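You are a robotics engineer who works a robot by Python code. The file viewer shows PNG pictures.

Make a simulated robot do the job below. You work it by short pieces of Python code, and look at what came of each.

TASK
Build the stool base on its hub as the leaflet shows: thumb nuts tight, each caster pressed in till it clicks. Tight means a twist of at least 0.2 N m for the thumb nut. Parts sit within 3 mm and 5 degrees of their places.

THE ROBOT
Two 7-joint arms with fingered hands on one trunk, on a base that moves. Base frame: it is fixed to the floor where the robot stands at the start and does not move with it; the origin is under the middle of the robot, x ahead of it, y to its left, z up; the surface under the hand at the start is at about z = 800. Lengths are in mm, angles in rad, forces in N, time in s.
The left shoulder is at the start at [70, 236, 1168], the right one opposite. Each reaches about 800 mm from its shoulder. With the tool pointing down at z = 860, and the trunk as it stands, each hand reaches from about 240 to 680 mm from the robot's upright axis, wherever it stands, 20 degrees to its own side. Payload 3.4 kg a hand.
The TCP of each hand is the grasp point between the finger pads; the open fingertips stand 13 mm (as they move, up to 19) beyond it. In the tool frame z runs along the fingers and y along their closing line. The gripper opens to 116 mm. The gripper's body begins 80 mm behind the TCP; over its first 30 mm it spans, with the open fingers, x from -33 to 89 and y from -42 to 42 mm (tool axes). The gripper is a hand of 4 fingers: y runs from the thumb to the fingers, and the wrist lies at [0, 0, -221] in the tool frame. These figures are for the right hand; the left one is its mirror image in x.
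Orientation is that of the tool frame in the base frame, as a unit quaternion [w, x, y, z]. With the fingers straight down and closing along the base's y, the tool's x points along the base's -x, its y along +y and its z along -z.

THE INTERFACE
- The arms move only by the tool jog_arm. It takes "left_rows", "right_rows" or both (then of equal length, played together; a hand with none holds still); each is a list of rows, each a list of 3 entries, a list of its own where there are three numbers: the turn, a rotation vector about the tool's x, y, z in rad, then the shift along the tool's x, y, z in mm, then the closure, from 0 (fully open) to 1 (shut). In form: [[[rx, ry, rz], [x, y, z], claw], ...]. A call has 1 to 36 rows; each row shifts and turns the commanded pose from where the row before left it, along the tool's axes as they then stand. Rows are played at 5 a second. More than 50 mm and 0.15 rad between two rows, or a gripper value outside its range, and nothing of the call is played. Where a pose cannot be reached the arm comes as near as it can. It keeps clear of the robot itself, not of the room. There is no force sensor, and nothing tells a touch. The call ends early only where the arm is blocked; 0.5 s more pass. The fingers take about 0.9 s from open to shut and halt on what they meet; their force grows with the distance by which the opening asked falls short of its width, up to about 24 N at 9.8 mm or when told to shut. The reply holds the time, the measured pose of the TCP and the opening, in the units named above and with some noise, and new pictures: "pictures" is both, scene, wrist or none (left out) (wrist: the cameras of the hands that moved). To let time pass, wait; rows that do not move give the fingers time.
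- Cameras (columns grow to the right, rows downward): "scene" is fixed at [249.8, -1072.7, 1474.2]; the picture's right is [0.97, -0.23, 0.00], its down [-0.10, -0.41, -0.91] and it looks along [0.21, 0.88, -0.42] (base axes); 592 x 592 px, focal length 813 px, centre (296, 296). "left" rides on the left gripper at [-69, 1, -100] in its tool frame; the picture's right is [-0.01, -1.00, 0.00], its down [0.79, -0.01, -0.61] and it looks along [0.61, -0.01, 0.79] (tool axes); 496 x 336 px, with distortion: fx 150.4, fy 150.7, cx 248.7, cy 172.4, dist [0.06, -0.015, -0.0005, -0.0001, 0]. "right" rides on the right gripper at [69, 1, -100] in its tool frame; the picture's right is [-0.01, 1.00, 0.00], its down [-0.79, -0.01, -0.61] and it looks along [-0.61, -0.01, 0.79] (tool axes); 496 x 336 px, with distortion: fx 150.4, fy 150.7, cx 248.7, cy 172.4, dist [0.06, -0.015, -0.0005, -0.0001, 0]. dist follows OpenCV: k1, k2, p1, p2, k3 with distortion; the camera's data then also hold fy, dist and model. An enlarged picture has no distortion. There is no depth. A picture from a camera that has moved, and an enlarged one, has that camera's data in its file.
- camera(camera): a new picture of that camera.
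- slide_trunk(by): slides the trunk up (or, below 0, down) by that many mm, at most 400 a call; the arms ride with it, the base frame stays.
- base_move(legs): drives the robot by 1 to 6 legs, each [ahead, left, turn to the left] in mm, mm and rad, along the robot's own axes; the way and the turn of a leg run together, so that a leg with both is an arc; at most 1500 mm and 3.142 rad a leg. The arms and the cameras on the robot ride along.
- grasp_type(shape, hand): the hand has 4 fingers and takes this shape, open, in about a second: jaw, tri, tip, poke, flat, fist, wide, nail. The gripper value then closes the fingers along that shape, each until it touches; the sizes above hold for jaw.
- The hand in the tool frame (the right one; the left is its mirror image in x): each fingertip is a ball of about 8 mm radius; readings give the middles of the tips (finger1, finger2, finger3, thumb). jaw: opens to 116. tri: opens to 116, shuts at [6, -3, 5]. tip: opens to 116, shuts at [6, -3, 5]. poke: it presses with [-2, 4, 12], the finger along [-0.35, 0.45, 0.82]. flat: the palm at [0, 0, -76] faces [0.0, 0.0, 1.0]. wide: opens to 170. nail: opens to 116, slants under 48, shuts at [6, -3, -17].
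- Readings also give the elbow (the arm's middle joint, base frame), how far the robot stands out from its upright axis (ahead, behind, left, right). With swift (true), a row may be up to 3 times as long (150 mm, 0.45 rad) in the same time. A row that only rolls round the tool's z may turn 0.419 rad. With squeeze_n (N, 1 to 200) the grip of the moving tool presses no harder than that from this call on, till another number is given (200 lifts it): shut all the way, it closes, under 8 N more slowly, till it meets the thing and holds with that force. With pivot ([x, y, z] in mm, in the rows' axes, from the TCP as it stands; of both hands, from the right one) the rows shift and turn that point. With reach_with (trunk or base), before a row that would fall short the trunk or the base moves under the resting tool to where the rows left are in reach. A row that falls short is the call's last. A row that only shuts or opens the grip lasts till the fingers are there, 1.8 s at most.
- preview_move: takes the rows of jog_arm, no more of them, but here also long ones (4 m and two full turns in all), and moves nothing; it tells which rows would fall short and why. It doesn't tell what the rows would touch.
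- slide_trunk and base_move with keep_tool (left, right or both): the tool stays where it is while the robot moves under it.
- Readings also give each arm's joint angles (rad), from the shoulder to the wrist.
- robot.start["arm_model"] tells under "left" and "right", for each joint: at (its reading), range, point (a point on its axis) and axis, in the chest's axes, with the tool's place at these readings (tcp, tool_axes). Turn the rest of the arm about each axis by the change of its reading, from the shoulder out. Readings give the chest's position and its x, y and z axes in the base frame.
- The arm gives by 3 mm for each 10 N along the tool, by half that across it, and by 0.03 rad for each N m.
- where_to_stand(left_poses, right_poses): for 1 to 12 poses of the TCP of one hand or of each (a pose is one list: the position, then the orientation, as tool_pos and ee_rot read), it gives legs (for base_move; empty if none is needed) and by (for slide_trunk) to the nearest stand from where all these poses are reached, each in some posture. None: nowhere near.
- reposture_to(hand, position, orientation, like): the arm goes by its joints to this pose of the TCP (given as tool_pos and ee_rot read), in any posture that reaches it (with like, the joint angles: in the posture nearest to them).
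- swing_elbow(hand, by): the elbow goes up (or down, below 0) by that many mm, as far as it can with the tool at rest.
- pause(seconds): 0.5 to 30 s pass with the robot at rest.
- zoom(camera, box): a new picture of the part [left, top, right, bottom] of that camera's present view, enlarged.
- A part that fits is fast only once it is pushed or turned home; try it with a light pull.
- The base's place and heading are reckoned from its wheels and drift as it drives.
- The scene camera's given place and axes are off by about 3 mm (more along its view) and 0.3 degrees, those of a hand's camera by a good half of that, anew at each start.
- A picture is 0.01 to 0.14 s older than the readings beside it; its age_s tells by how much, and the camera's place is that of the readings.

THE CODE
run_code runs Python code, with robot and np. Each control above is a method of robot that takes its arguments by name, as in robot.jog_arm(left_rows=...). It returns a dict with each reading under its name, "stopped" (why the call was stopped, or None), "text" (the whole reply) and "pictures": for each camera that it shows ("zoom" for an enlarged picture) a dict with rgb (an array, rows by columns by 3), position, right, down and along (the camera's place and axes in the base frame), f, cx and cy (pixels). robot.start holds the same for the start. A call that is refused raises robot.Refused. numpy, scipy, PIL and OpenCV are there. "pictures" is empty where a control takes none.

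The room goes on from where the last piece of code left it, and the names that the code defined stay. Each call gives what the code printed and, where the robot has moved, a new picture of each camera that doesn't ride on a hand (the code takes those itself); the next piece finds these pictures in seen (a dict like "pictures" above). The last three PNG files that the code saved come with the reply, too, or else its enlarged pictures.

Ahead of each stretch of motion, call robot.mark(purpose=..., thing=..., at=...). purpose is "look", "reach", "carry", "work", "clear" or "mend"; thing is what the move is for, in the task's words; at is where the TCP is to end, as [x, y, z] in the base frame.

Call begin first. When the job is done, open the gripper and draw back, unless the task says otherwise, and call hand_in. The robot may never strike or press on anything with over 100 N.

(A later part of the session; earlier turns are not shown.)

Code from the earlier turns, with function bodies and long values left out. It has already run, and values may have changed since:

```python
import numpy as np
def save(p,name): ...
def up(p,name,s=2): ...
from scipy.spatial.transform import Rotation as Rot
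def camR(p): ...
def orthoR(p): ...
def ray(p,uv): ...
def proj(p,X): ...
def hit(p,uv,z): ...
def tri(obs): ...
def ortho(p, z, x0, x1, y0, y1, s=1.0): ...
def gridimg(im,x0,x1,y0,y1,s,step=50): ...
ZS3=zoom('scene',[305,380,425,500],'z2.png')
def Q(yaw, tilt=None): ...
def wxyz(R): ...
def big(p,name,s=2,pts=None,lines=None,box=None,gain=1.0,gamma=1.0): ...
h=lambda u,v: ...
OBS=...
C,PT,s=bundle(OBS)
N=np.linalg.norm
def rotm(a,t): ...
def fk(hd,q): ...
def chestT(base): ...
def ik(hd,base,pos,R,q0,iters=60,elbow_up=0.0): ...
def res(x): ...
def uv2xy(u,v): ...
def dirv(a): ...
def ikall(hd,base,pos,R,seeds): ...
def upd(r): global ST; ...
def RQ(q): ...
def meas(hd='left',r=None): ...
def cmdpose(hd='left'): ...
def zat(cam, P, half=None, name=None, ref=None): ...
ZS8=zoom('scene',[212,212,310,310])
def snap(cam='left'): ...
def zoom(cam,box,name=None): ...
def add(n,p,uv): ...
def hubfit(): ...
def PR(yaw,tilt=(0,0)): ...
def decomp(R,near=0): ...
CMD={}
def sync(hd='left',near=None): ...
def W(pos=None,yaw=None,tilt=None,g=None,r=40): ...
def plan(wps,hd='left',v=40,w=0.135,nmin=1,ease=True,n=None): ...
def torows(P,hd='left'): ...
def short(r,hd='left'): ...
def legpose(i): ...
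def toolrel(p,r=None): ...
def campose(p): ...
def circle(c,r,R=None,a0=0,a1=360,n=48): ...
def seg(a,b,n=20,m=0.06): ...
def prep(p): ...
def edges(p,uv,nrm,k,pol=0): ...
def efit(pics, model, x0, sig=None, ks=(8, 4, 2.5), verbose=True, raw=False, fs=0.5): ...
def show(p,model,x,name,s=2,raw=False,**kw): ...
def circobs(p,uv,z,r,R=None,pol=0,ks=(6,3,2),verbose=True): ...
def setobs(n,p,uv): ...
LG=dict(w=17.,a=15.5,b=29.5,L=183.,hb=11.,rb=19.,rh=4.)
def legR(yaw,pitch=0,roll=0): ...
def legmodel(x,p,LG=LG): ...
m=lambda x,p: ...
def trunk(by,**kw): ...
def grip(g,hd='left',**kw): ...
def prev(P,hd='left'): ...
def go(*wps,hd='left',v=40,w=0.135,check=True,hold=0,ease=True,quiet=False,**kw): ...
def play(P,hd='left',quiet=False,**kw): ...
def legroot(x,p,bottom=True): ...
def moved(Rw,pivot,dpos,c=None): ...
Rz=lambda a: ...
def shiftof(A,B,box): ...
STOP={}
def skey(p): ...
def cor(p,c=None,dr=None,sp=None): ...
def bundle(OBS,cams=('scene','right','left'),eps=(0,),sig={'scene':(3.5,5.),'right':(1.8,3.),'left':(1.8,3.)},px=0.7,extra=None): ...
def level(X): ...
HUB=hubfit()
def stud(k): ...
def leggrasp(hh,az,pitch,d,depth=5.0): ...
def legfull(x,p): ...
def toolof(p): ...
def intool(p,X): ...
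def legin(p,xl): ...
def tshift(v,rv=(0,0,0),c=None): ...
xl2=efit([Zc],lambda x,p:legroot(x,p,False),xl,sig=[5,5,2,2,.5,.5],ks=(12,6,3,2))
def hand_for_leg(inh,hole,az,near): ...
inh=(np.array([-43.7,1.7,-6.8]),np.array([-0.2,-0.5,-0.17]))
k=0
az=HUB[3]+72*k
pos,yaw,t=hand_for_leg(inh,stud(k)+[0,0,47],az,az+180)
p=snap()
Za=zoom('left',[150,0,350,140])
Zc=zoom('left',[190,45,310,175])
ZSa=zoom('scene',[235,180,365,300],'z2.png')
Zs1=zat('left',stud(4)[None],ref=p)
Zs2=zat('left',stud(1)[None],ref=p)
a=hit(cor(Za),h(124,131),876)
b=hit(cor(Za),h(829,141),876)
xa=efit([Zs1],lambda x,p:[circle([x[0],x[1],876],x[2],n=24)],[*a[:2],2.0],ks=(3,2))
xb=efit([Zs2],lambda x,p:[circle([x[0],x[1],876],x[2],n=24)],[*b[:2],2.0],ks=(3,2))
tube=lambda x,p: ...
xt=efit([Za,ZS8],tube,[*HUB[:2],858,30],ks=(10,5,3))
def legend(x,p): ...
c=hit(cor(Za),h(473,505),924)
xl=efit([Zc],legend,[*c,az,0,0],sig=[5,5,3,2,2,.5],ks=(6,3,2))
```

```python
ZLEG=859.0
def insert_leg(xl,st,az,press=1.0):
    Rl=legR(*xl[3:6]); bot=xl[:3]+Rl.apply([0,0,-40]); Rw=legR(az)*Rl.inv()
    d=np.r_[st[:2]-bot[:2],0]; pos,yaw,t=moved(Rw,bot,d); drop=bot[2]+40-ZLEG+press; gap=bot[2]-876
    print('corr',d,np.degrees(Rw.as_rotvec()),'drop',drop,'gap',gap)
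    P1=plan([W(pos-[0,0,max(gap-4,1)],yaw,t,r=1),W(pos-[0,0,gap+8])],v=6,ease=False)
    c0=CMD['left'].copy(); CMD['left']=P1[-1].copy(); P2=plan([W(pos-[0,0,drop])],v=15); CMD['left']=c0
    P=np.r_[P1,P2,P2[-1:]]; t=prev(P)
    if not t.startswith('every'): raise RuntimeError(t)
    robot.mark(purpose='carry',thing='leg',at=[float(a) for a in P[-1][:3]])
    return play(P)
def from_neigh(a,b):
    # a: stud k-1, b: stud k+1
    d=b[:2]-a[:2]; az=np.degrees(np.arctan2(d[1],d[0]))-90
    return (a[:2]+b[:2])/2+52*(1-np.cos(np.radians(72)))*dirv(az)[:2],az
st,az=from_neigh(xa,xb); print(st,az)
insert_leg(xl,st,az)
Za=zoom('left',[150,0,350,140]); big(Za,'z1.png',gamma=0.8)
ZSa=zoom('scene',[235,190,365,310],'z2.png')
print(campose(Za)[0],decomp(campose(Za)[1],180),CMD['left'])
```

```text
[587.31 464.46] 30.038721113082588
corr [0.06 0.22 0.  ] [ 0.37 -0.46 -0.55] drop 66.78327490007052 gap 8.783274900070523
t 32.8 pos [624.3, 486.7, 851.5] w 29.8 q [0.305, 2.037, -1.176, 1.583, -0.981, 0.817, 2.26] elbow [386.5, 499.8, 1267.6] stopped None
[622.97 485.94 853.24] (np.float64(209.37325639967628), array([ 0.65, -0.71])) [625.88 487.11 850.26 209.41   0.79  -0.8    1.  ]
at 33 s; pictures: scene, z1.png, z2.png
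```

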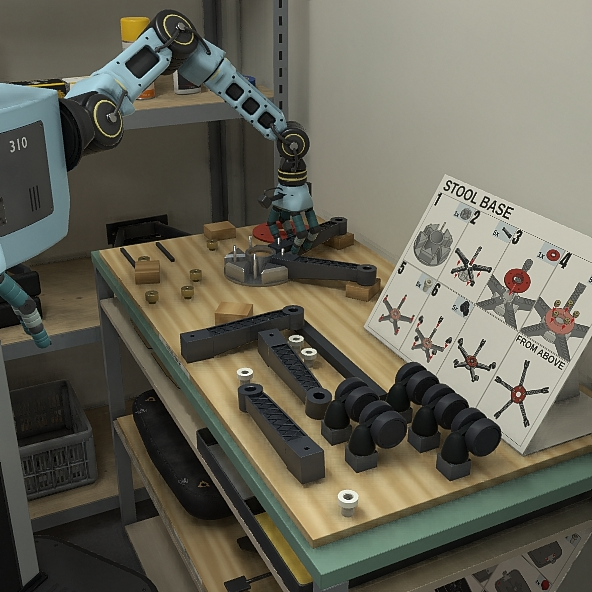

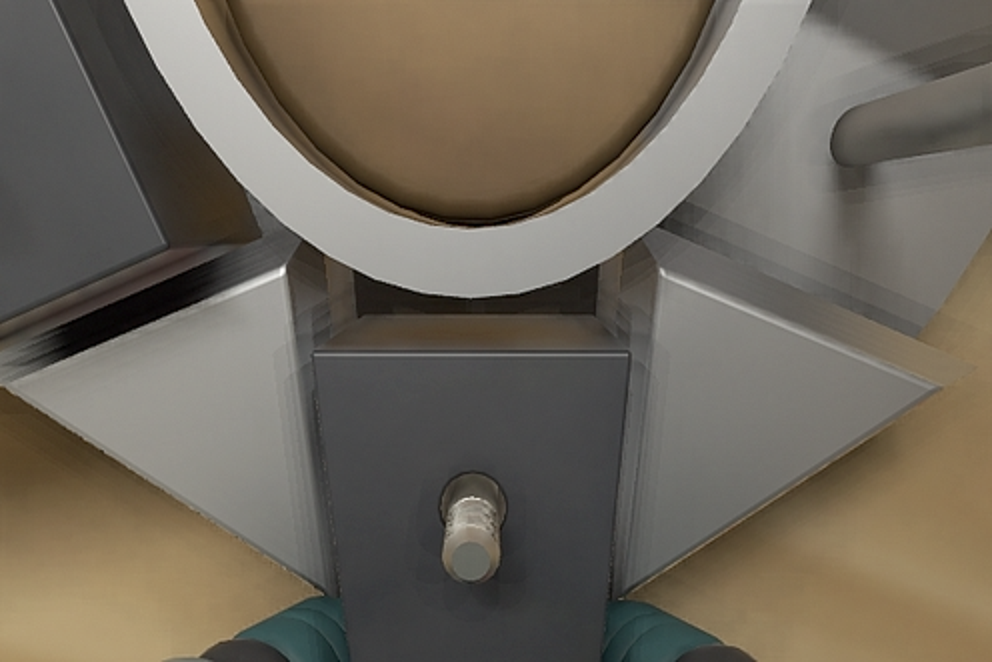

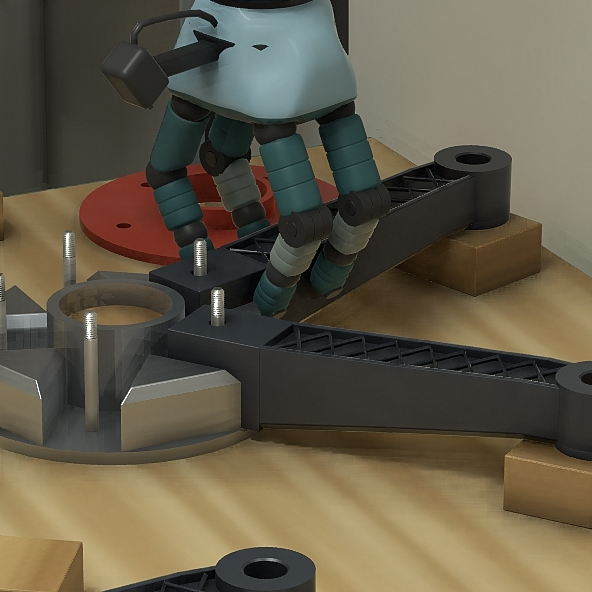

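```python
setobs('t2',Za,circobs(Za,h(471,561),876,2.0,ks=(3,2)))
s=bundle(OBS,extra=level); HUB=hubfit()
hh,az=legpose(1); print(hh,az)
def trial(wps,v=100,w=0.3):
    P=plan(wps,v=v,w=w,ease=False); r=robot.preview_move(left_rows=torows(P)); return len(P),r['text'].split('\n')[0]
c=CMD['left']; G=hh+67*dirv(az)-[0,0,6]; a1=HUB[3]+72; S=stud(1)+67*dirv(a1); S[2]=853
for off in (180,0):
    print(off,trial([W([c[0],c[1],930],g=.55,r=0),W(G+[0,0,85],az+off,(0,0),r=0),W(G,r=0),W(G+[0,0,90],r=0),W(S+[0,0,85],a1+off,r=0),W(S)]))
```

```text
fit [587.13 463.37   1.98] n 48 med 0.07 inl 1.0
rms 0.53 max 2.67
scene [ 0.52 -0.53  1.07  3.71  1.76 -2.3 ] +- [2.41 1.82 2.84 0.92 1.61 1.56]
right [-0.45  1.07  1.97 -0.39 -1.11  3.23] +- [1.23 1.3  1.42 2.13 1.69 1.87]
left [ 0.63  1.4   0.18 -0.95 -1.62 -0.77] +- [0.54 1.   1.17 2.01 1.67 1.86]
drift {0: array([ -3.76,   2.26, -16.53])}
hub [542.58 437.54  52.01  30.09] [ 0.02  0.    0.   -0.03 -0.04  0.01  0.02  0.01 -0.    0.  ] [875.89 875.92 875.92 875.89 875.9 ]
[359.14 113.68 853.58] 10.75903917662795
180 (14, 'left hand would fall short: row 5, 6, 7, 8, 9, 10, 11, 12, 13 (row 5: joint 2, 7 at its end (1 is at the shoulder); short by 19.0 mm and 0.017 rad; another posture of the arm reaches the last pose; with reach_with the robot looks for a place from which the rows are in reach)')
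0 (21, 'left hand would fall short: row 16, 17 (row 16: joint 4 at its end (1 is at the shoulder); short by 11.0 mm and 0.035 rad; another posture of the arm reaches the last pose; with reach_with the robot looks for a place from which the rows are in reach)')
at 33 s; pictures: scene
```

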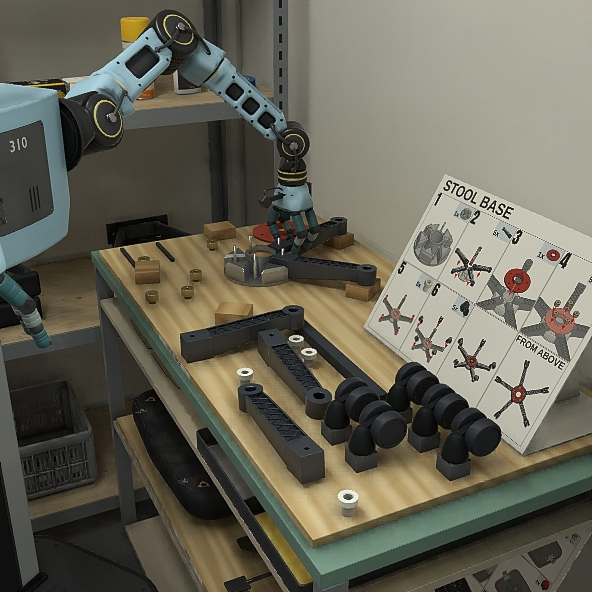

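```python
robot.mark(purpose='clear',thing='leg',at=[626,487,900])
grip(0.55)
robot.mark(purpose='reach',thing='leg',at=[float(a) for a in G])
c=CMD['left']
go(W([c[0],c[1],930],c[3]-3,r=35),W([545,290,950],110,(0,0),r=120),W(G+[0,0,85],az+4,r=30),W(G+[0,0,45],az),w=0.148,hold=1)
p=snap(); big(cor(p),'l.png',pts=[hh,PT['l1B']])
Za=zat('left',np.array([hh+22*dirv(a) for a in range(0,360,45)]+[hh+35*dirv(az)]),ref=p); big(cor(Za),'z1.png',gamma=0.8,pts=[hh])
def legboss(x,p):
    R=legR(*x[3:6]); T=lambda P:R.apply(P)+x[:3]; w,a,b=LG['w'],LG['a'],LG['b']
    return [T(seg((-a,-w,0),(-a,w,0))),T(seg((-a,w,0),(b,w,0))),T(seg((-a,-w,0),(b,-w,0))),T(seg((b,-w+4,0),(b,w-4,0),10)),T(circle((0,0,0),4.1,n=30))]
xl=efit([Za],legboss,[*hh,az,0,0],sig=[5,5,1,3,.1,.1],ks=(12,6,3,2)); show(Za,legboss,xl,'z1.png',gamma=0.8)
print(intool(Za,xl[:3]),campose(Za)[0],decomp(campose(Za)[1],0),CMD['left'])
```

```text
t 33.9 pos [626.6, 486.6, 850.4] w 52.5 q [0.304, 2.037, -1.176, 1.585, -0.984, 0.812, 2.264] elbow [386.5, 499.8, 1267.6] stopped None
[[-19.3, 34.2, 4.7], [19.2, 34.3, 4.0], [18.9, -33.7, 4.6], [-19.1, -33.9, 4.0]]
t 40.5 pos [424.7, 124.8, 892.6] w 52.7 q [0.463, 1.176, -0.62, 2.391, -1.901, 1.742, 0.365] elbow [450.0, 429.7, 1073.6] stopped None
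fit [357.83 113.18 851.56  10.83   0.17  -0.04] n 106 med 0.26 inl 0.83
[66.92  1.57 42.72] [423.98 124.56 894.  ] (np.float64(11.05658322073063), array([-0.13,  0.23])) [424.97 126.18 892.58  10.76   0.     0.     0.55]
at 40 s; pictures: scene, l.png, z1.png
```

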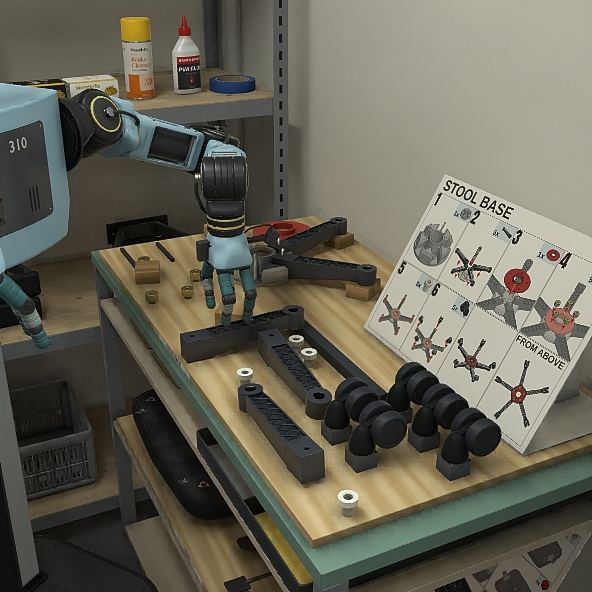

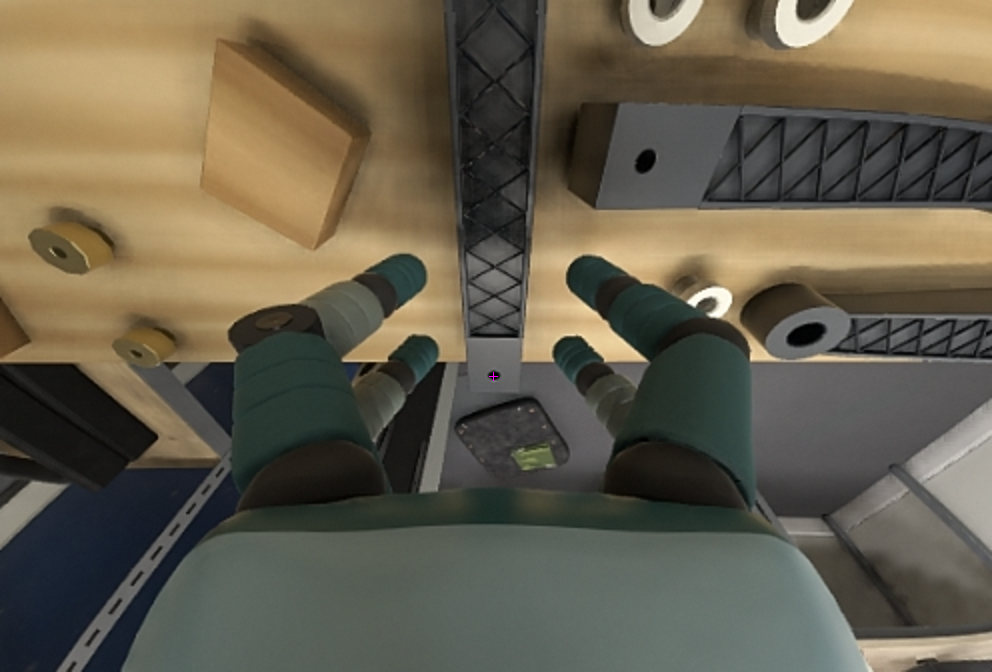

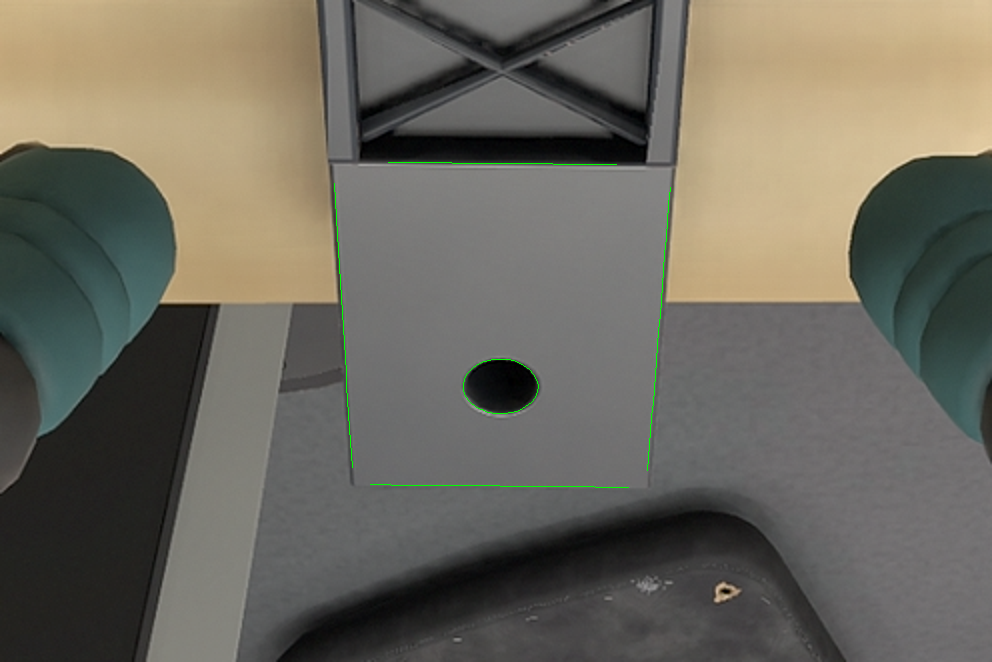

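```python
setobs('l1h',Za,proj(cor(Za),xl[:3])[0])
pos,yaw,t=tshift([0,0.5,46])
go(W(pos,yaw,t),v=20)
grip(1.0)
BOXB=[207,186,290,242]
Zc=zoom('left',BOXB)
mb=lambda x,p:legboss(x,p)
xl2=efit([Zc],legboss,xl,sig=[5,5,2,2,.1,.1],ks=(20,10,5,2)); print(intool(Zc,xl2[:3]),campose(Zc)[0])
show(Zc,legboss,xl2,'z1.png',gamma=0.8)
ZSa=zoom('scene',[170,260,310,380],'z2.png')
```

```text
t 41.8 pos [426.0, 126.8, 847.0] w 52.7 q [0.38, 1.166, -0.695, 2.342, -2.032, 1.637, 0.335] elbow [439.7, 431.8, 1064.4] stopped None
t 43.5 pos [424.1, 125.5, 845.7] w 29.8 q [0.38, 1.162, -0.698, 2.34, -2.033, 1.637, 0.335] elbow [442.5, 431.0, 1060.6] stopped None
[[-19.8, 21.9, 4.3], [18.7, 22.2, 3.4], [19.1, -21.2, 4.6], [-19.1, -20.2, 3.0]]
fit [360.48 113.15 853.61  11.37  -0.36  -0.57] n 106 med 0.3 inl 0.72
[64.4   1.01 -6.71] [423.86 124.54 846.71]
at 43 s; pictures: scene, z1.png, z2.png
```

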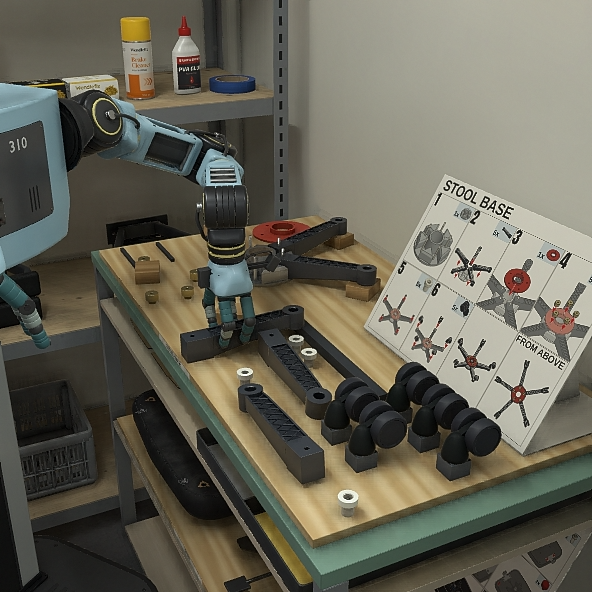

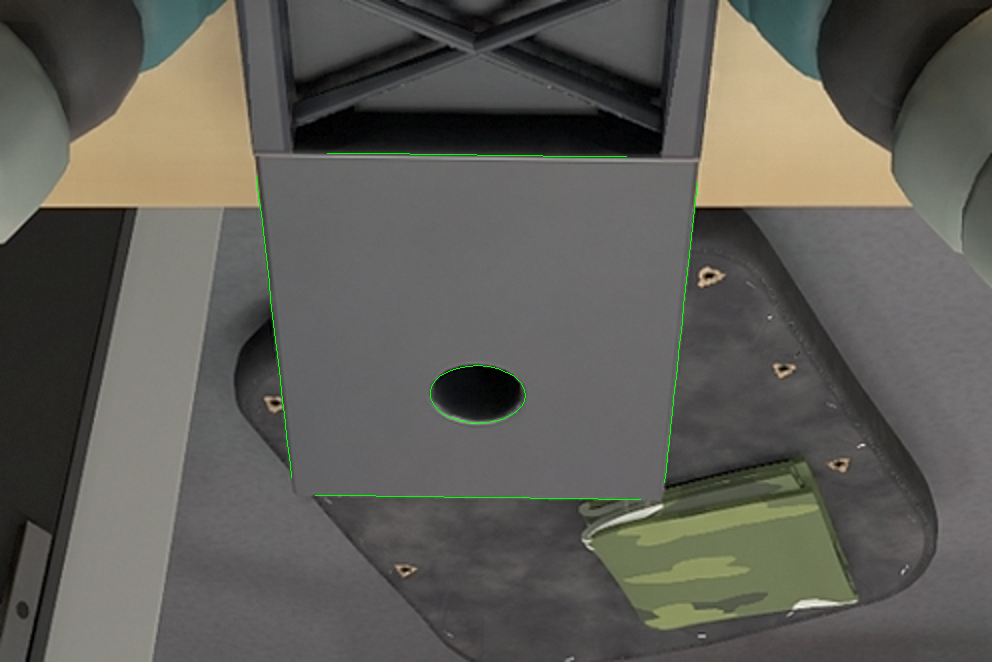

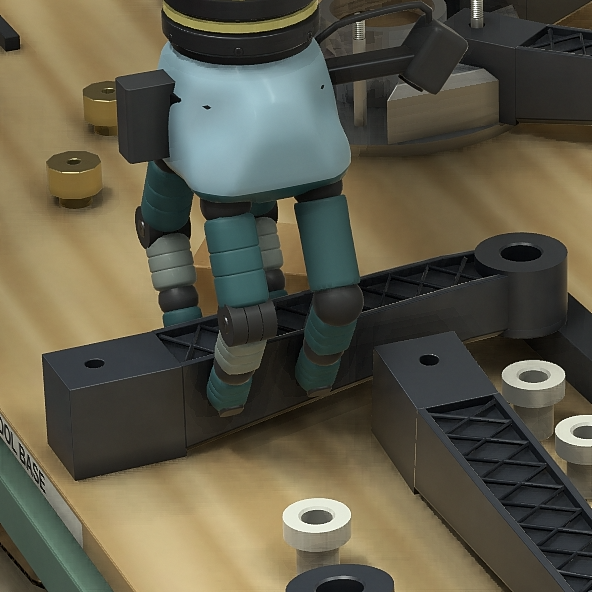

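```python
print(tri([(cor(ZSa),(94.5,363)),(cor(Zc),h(477,394))]))
xl2[4]=0;xl2[5]=0
inh=legin(Zc,xl2); print(inh)
k=1; az=HUB[3]+72*k
pos,yaw,t=hand_for_leg(inh,stud(k)+[0,0,48],az,az); print(pos,yaw,t)
robot.mark(purpose='carry',thing='leg',at=[float(pos[0]),float(pos[1]),853])
c=CMD['left']
go(W([c[0]+3,c[1],935],r=40),W([570,320,945],55,r=140),W(pos+[0,0,22],yaw,t,r=15),W(pos+[1,0.5,-1]),hold=1)
p=snap(); big(cor(p),'l.png',pts=[stud(i) for i in range(5)])
Za=zoom('left',[190,165,306,245]); big(cor(Za),'z1.png',gamma=0.8,pts=[stud(i) for i in range(5)])
Zc2=zoom('left',BOXB)
ZSa=zoom('scene',[195,180,295,280],'z2.png')
print(campose(Za)[0],decomp(campose(Za)[1],100),CMD['left'])
```

```text
(array([359.58, 113.31, 853.43]), [0.51, 0.51])
(array([64.4 ,  1.01, -6.71]), array([ -0.27,  -0.14, 179.72]))
[519.48 551.62 917.1 ] 101.81404103316743 [-0.19  0.05]
t 47.9 pos [520.2, 552.3, 916.4] w 29.7 q [0.719, 2.438, -1.532, 1.874, -1.025, 0.913, 0.211] elbow [270.5, 529.2, 1313.1] stopped None
[518.97 550.74 917.63] (np.float64(101.88684824283956), array([-0.14,  0.13])) [520.48 552.12 916.1  101.81  -0.19   0.05   1.  ]
at 48 s; pictures: scene, l.png, z1.png, z2.png
```

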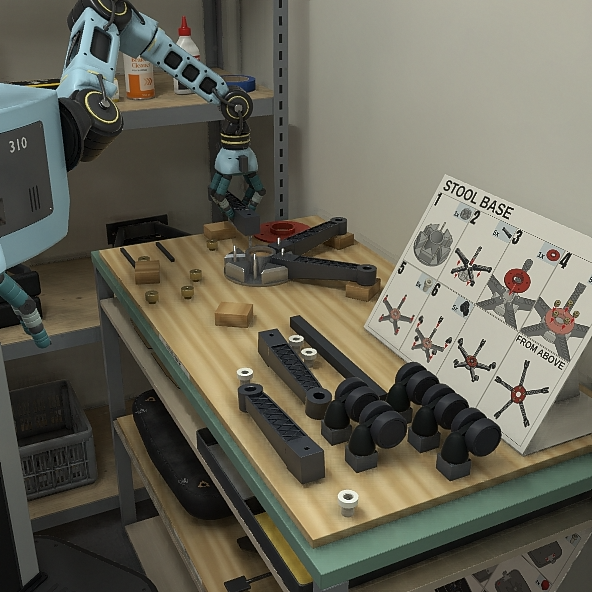

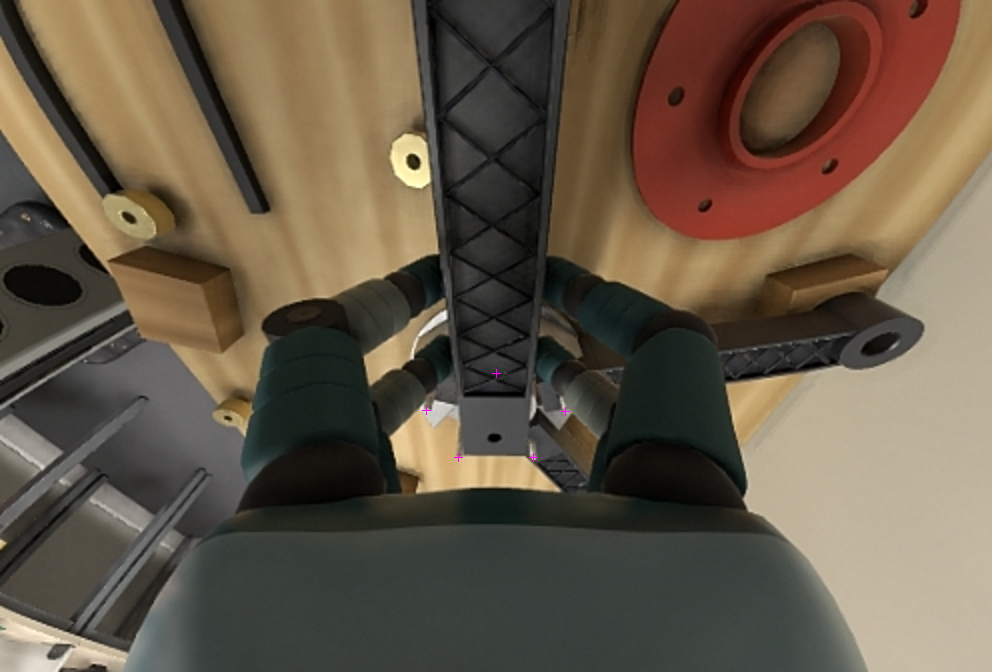

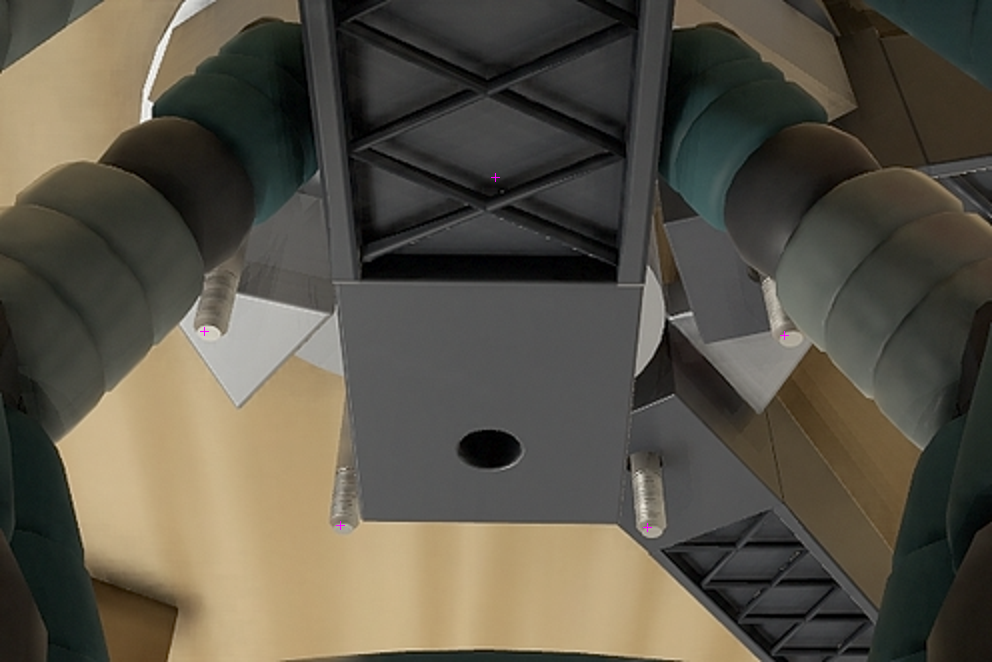

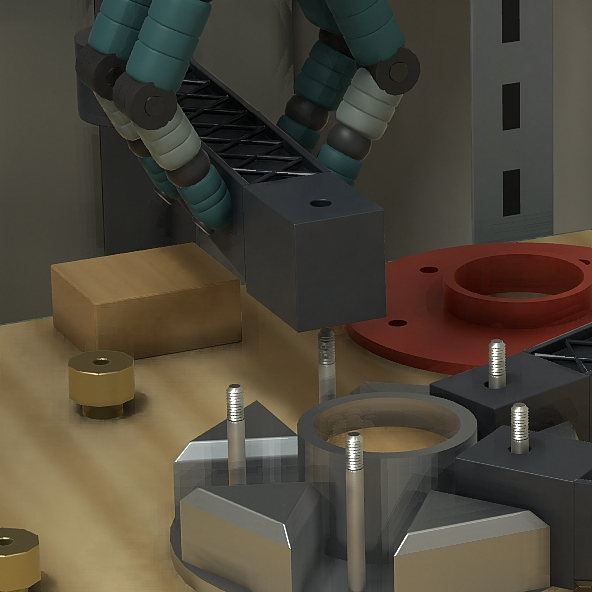

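```python
SN={0:'t2',1:'t4',2:'t1',3:'t0',4:'t3'}
for kk,uv in ((2,h(208,332)),(0,h(789,339)),(3,h(344,528)),(4,h(652,531))): setobs(SN[kk],Za,circobs(Za,uv,875.9,2.0,ks=(2,1.5)))
Zp=zoom('left',[310,0,496,126]); 
s=bundle(OBS,extra=level); HUB=hubfit(); print(STOP[skey(Za)])
def legmix(x,p):
    R=legR(*x[3:6]); T=lambda P:R.apply(P)+x[:3]; w,a,b=LG['w'],LG['a'],LG['b']
    if p['cam']=='left': return legboss(x,p)
    return [T(seg((-a,-w,0),(-a,w,0))),T(seg((-a,-w,0),(b,-w,0))),T(seg((-a,-w,-39.8),(-a,w,-39.8))),T(seg((-a,-w,0),(-a,-w,-39.8))),T(seg((-a,w,0),(-a,w,-39.8))),T(seg((-a,w,-39.8),(b,w,-39.8))),T(circle((0,0,0),4.1,n=24))]
X,e=tri([(cor(ZSa),(320.5,203)),(cor(Za),h(490,449))]); print(X,e)
xl=efit([Zc2,ZSa],legmix,[*X,az,0,0],sig=[5,5,3,2,1,1],ks=(5,3,2)); print(legin(Zc2,xl),stud(1))
show(Zc2,legmix,xl,'z1.png',gamma=0.7); show(ZSa,legmix,xl,'z2.png',s=3,box=(200,130,450,420),gamma=0.7,pts=[stud(1)])
```

```text
fit [491.5  442.49   1.95] n 48 med 0.08 inl 1.0
fit [588.99 462.84   1.96] n 48 med 0.07 inl 1.0
fit [522.22 388.98   1.94] n 48 med 0.06 inl 0.98
fit [582.47 401.49   2.  ] n 48 med 0.08 inl 1.0
rms 0.52 max 2.57
scene [ 0.19 -0.4   1.13  3.91  1.93 -2.22] +- [2.35 1.81 2.62 0.9  1.59 1.55]
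right [-0.29  1.05  1.85 -0.38 -1.11  3.45] +- [1.21 1.29 1.4  2.12 1.67 1.86]
left [ 0.6   1.7   0.35  0.   -2.4  -0.73] +- [0.45 0.97 1.17 1.78 1.52 1.6 ]
drift {0: array([ -3.64,   2.24, -16.92])}
hub [542.84 437.48  52.03  30.03] [ 0.01  0.    0.01 -0.02 -0.04  0.    0.02  0.01 -0.    0.  ] [876.08 876.09 876.05 876.05 876.08]
[-0.29 -0.25  0.38  0.27 -0.21 -0.37]
[531.13 487.31 923.65] [0.05, 0.05]
fit [531.11 487.13 923.76 102.21  -0.1   -0.3 ] n 248 med 0.38 inl 0.69
(array([64.75,  0.94, -6.49]), array([ -0.3 ,  -0.75, 179.68])) [531.99 488.37 876.  ]
at 48 s; pictures: z1.png, z2.png
```

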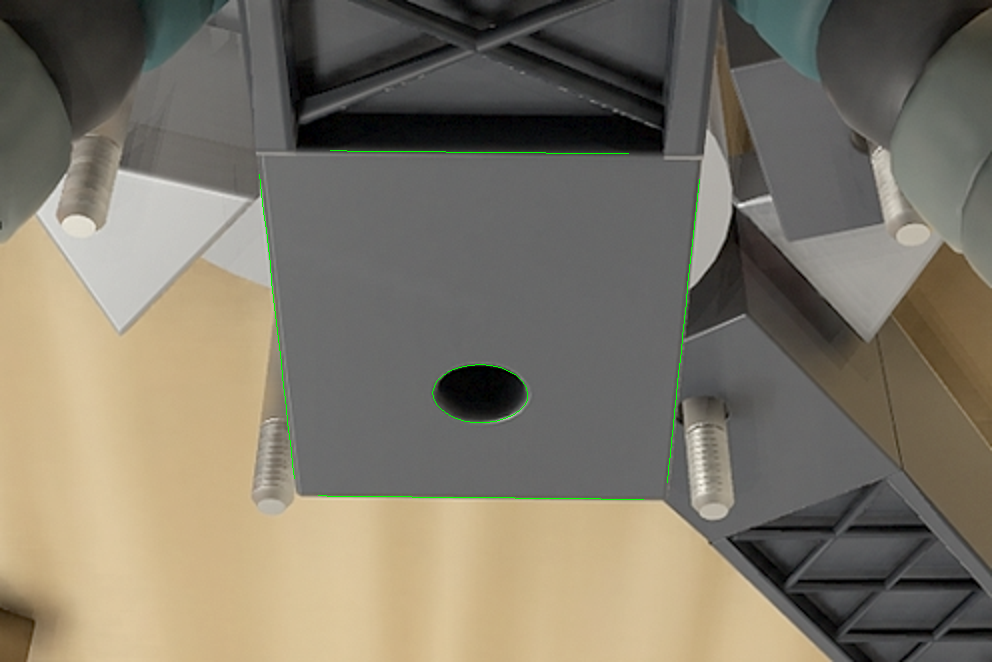

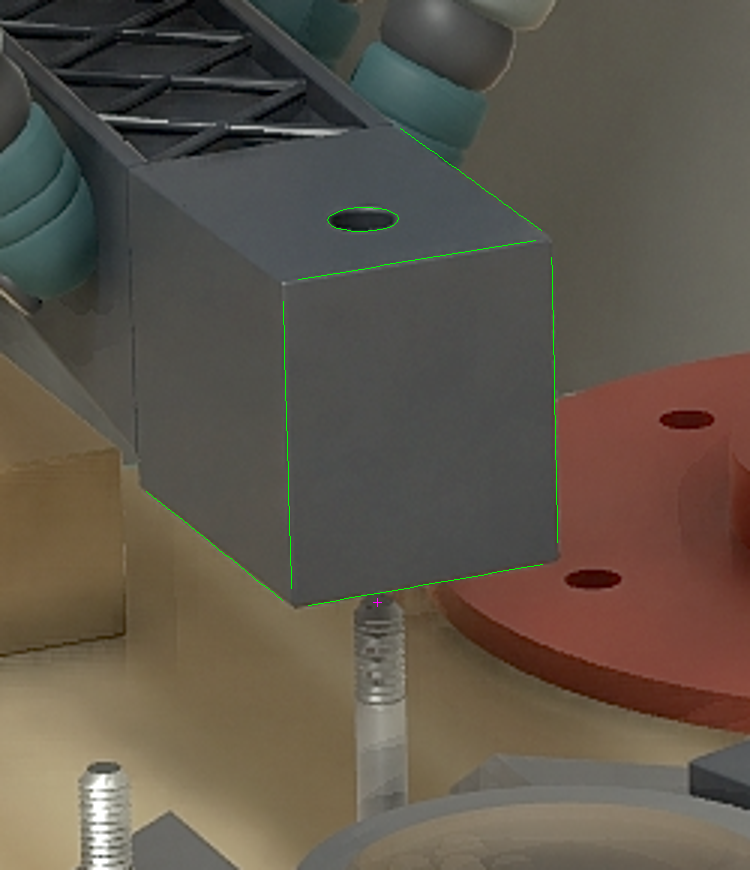

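```python
insert_leg(xl,stud(1)+[0.15,0,0],HUB[3]+72)
Za=zoom('left',[190,165,306,245]); big(Za,'z1.png',gamma=0.8)
ZSa=zoom('scene',[195,195,295,295],'z2.png')
print(campose(Za)[0],decomp(campose(Za)[1],100),CMD['left'])
```

```text
corr [0.84 1.13 0.  ] [-0.16  0.27 -0.18] drop 65.75885012904519 gap 7.758850129045186
t 50.0 pos [521.8, 552.7, 852.7] w 29.4 q [0.71, 2.285, -1.658, 1.815, -1.065, 0.756, 0.234] elbow [305.2, 535.2, 1289.9] stopped None
[520.39 552.39 855.1 ] (np.float64(101.98389551324402), array([-0.13,  0.18])) [521.68 553.37 850.21 101.64  -0.34   0.33   1.  ]
at 50 s; pictures: scene, z1.png, z2.png
```

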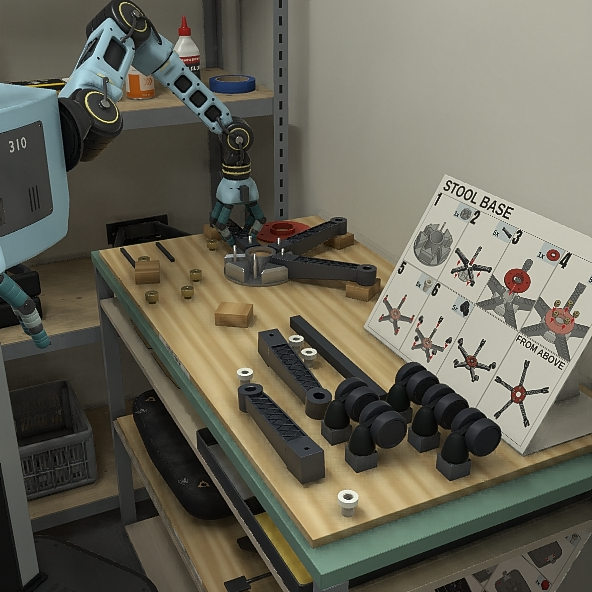

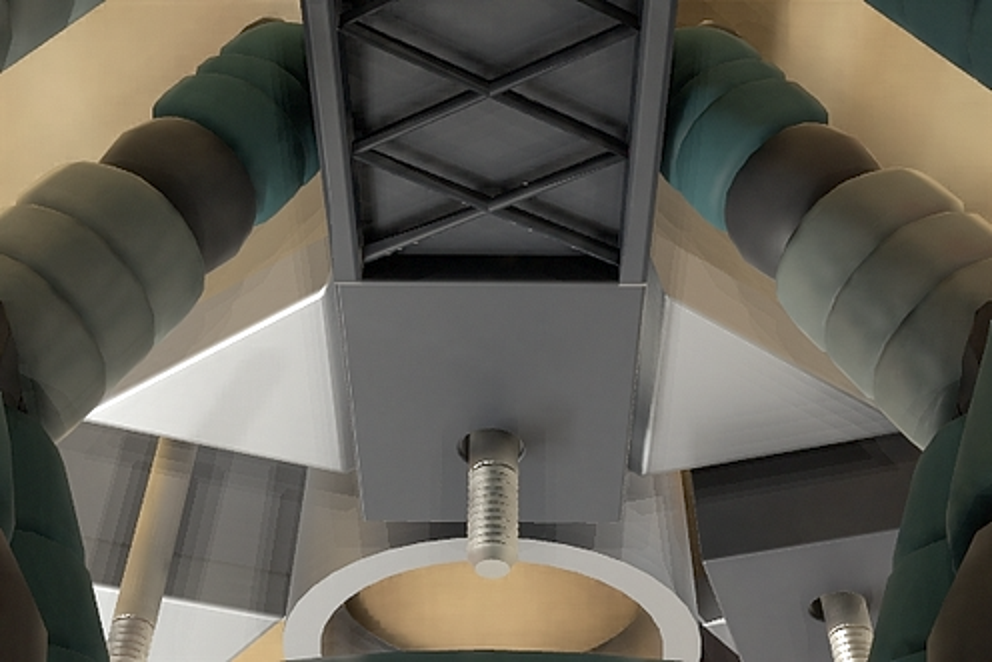

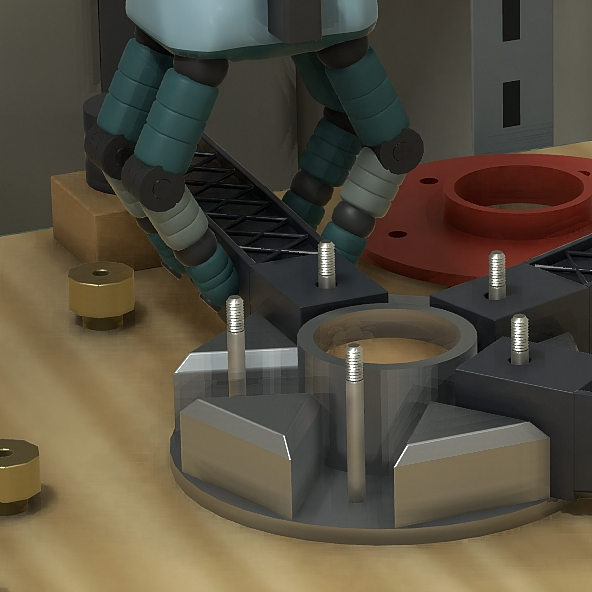

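```python
ZLEG=860.5
ZT=814.5
c3=cor(ZS3)
for nm,pts in (('A',[(80,265),(134,324)]),('B',[(196,396),(254,460),(357,429)])):
    X=hit(c3,pts,ZT); print(nm,X,N(np.diff(X,axis=0),axis=1))
X=hit(c3,(254,460),ZT); print([ (z,proj(c3,[X[0],X[1],z])[0]) for z in (830,834,836,838)])
ZC1=zoom('scene',[315,355,510,490]); big(ZC1,'z1.png',gamma=0.6)
ZC2=zoom('scene',[405,385,505,485]); big(ZC2,'z2.png',gamma=0.6)
ZR6=zoom('right',[400,105,496,210]); big(ZR6,'z3.png',gamma=0.6)
```

```text
A [[ 503.58 -151.94  814.5 ]
 [ 510.3  -183.31  814.5 ]] [32.09]
B [[ 517.08 -219.46  814.5 ]
 [ 523.55 -250.19  814.5 ]
 [ 554.67 -244.13  814.5 ]] [31.4  31.71]
[(830, array([256.  , 412.19])), (834, array([256.52, 399.75])), (836, array([256.78, 393.52])), (838, array([257.04, 387.28]))]
at 50 s; pictures: z1.png, z2.png, z3.png
```

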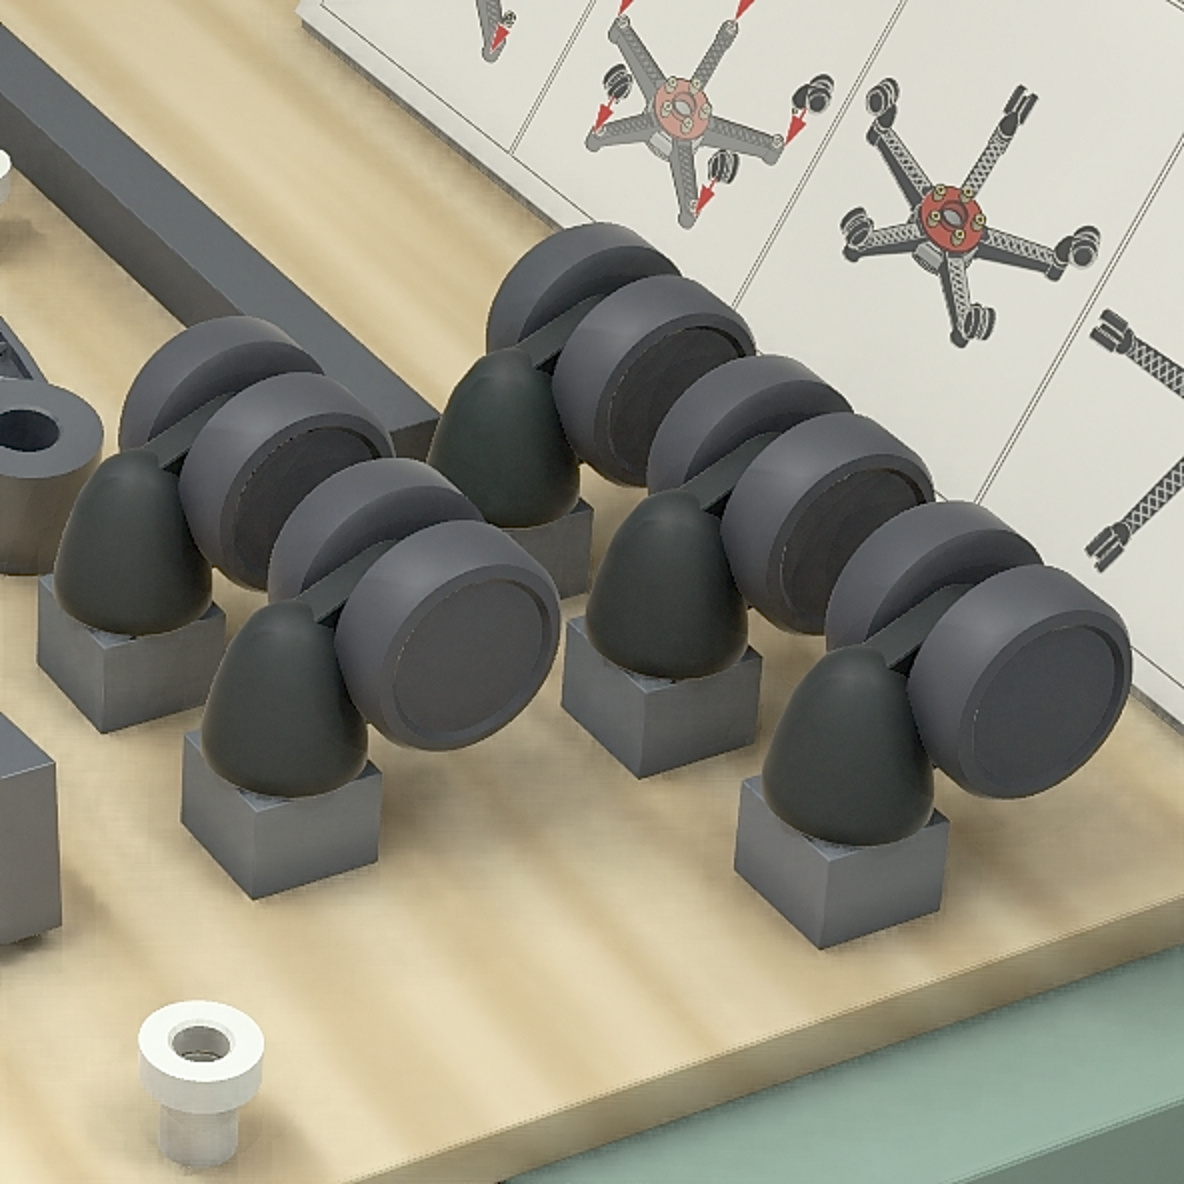

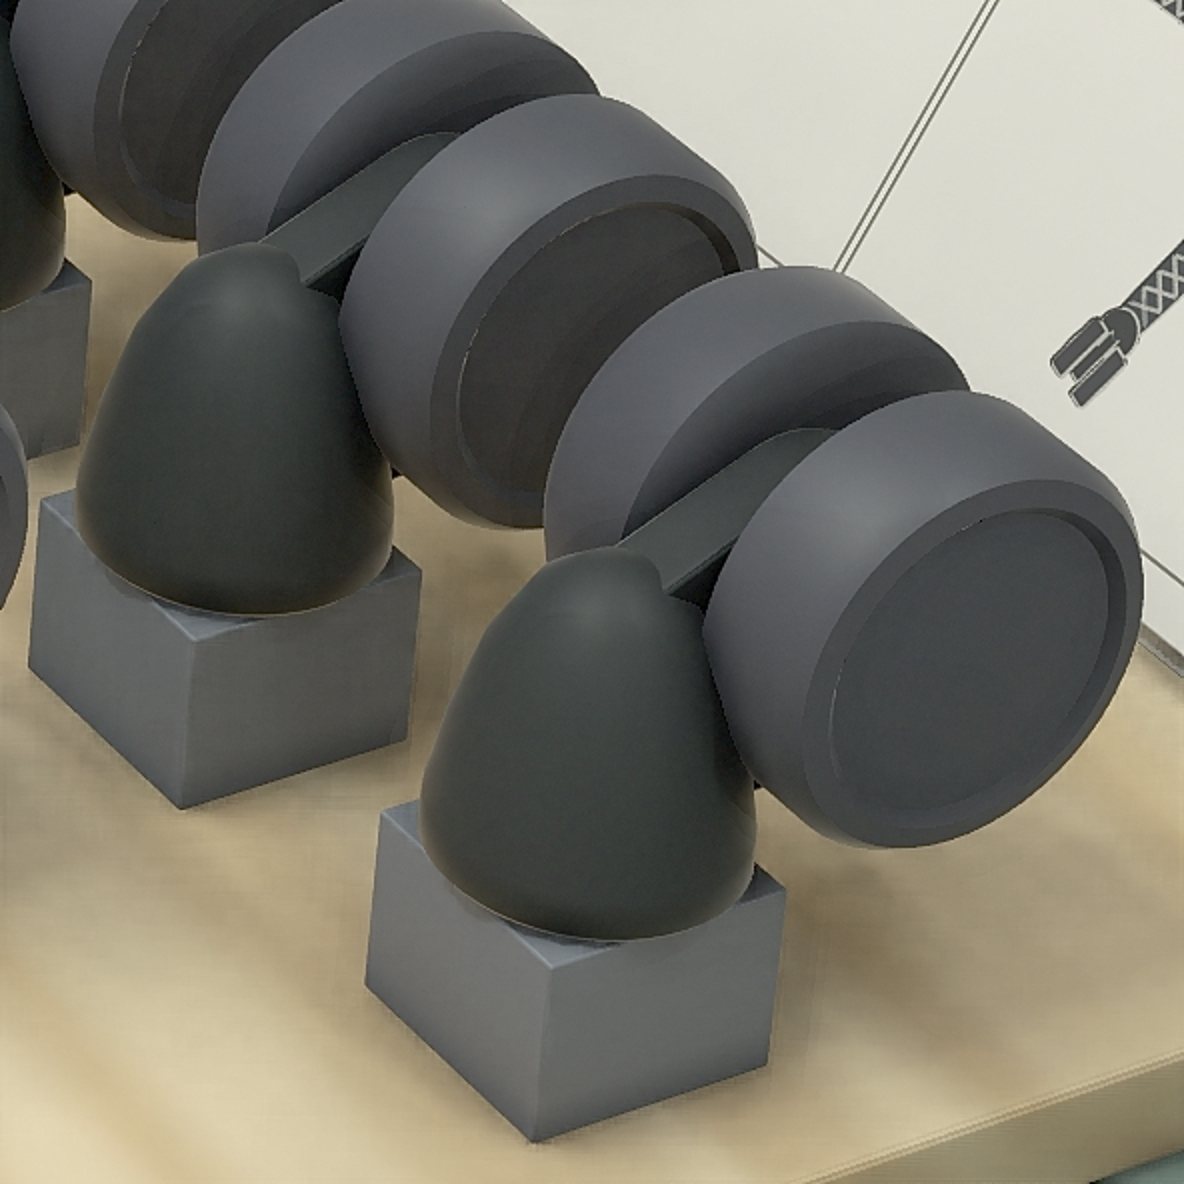

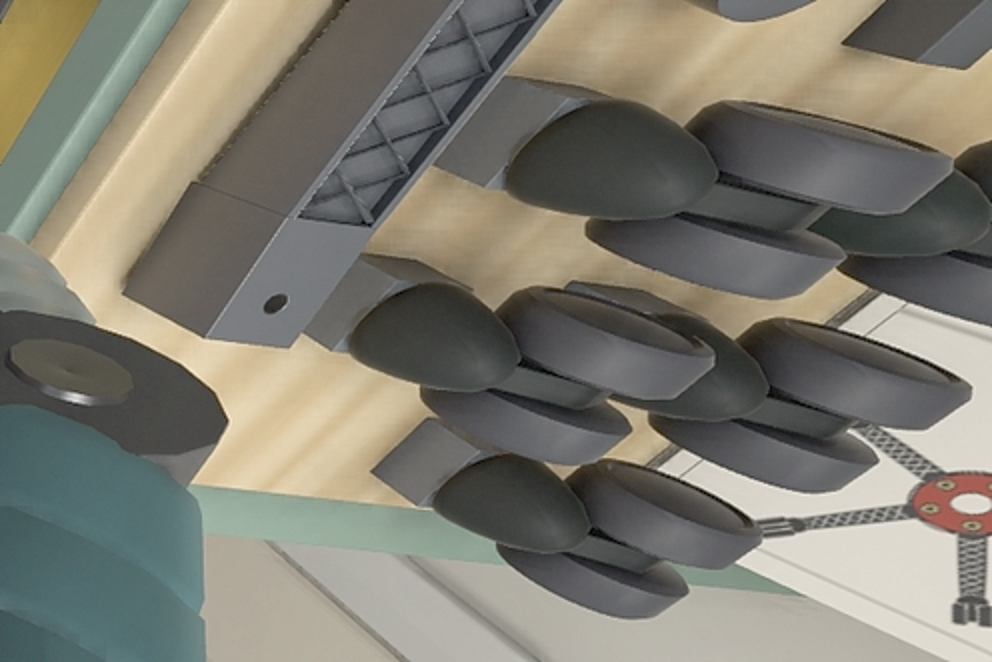

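```python
hh,az=legpose(3); print(hh,az)
G,t,upv=leggrasp(hh,az,7.0,67,6); print(G,t)
c=CMD['left']; a2=HUB[3]+144; S=stud(2)+67*dirv(a2); S[2]=853; print(S,a2)
for via in ([520,300,950],[490,250,950]):
    print(trial([W([c[0],c[1],930],g=.55,r=30),W(via,r=100),W(G+upv*85,az,t,r=20),W(G,r=0),W(G+[0,0,90],r=20),W([500,250,945],140,(0,0),r=100),W(S+[0,0,85],a2,r=0),W(S)],v=60))
```

```text
[ 458.75 -238.43  857.02] 101.93246150682715
[ 445.15 -174.08  842.9 ] [-6.85 -1.45]
[424.45 449.86 853.  ] 174.03313623336047
(28, 'left hand would fall short: row 26, 27, 28 (row 26: joint 2, 4 at its end (1 is at the shoulder); short by 16.0 mm and 0.035 rad; another posture of the arm reaches the last pose; with reach_with the robot looks for a place from which the rows are in reach)')
(28, 'left hand would fall short: row 26, 27, 28 (row 26: joint 2, 4 at its end (1 is at the shoulder); short by 17.0 mm and 0.052 rad; another posture of the arm reaches the last pose; with reach_with the robot looks for a place from which the rows are in reach)')
at 50 s; pictures: scene
```

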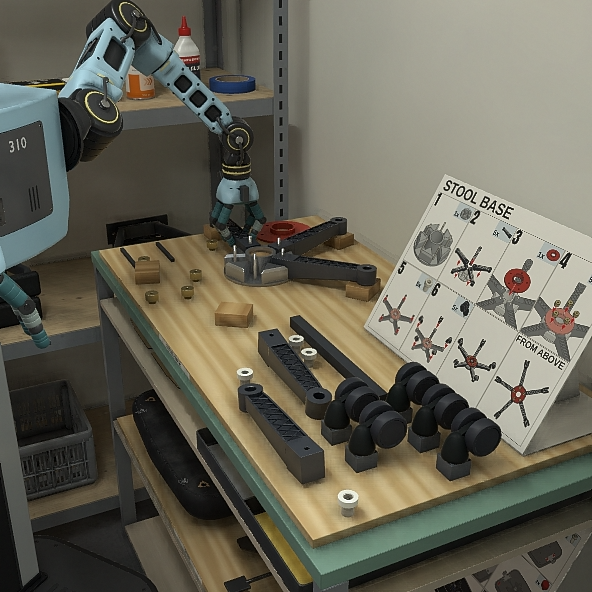

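```python
robot.mark(purpose='clear',thing='leg',at=[522,553,920])
grip(0.55)
trunk(72)
c=CMD['left']
for via in ([520,300,950],[470,250,960],[430,250,1000]):
    print(trial([W(via,r=100),W(G+upv*85,az,t,r=20),W(G,r=0),W(G+[0,0,90],r=20),W([500,250,945],140,(0,0),r=100),W(S+[0,0,85],a2,r=0),W(S)],v=60))
```

```text
t 51.1 pos [520.7, 553.0, 851.1] w 52.3 q [0.71, 2.281, -1.662, 1.815, -1.065, 0.752, 0.232] elbow [303.4, 534.7, 1285.8] stopped None
[[-18.2, 33.8, 3.7], [18.9, 34.0, 4.4], [18.9, -34.3, 4.3], [-18.7, -33.9, 3.7]]
t 52.5 pos [520.6, 552.5, 921.8] w 52.1 q [0.735, 2.281, -1.67, 1.813, -1.082, 0.766, 0.239] elbow [301.6, 537.5, 1355.2] stopped None
(27, 'every row is in reach')
(27, 'every row is in reach')
(28, 'left hand would fall short: row 5, 6, 7 (row 5: joint 4 at its end (1 is at the shoulder); short by 49.0 mm and 0.0 rad; another posture of the arm reaches the last pose; with reach_with the robot looks for a place from which the rows are in reach)')
at 52 s; pictures: scene
```

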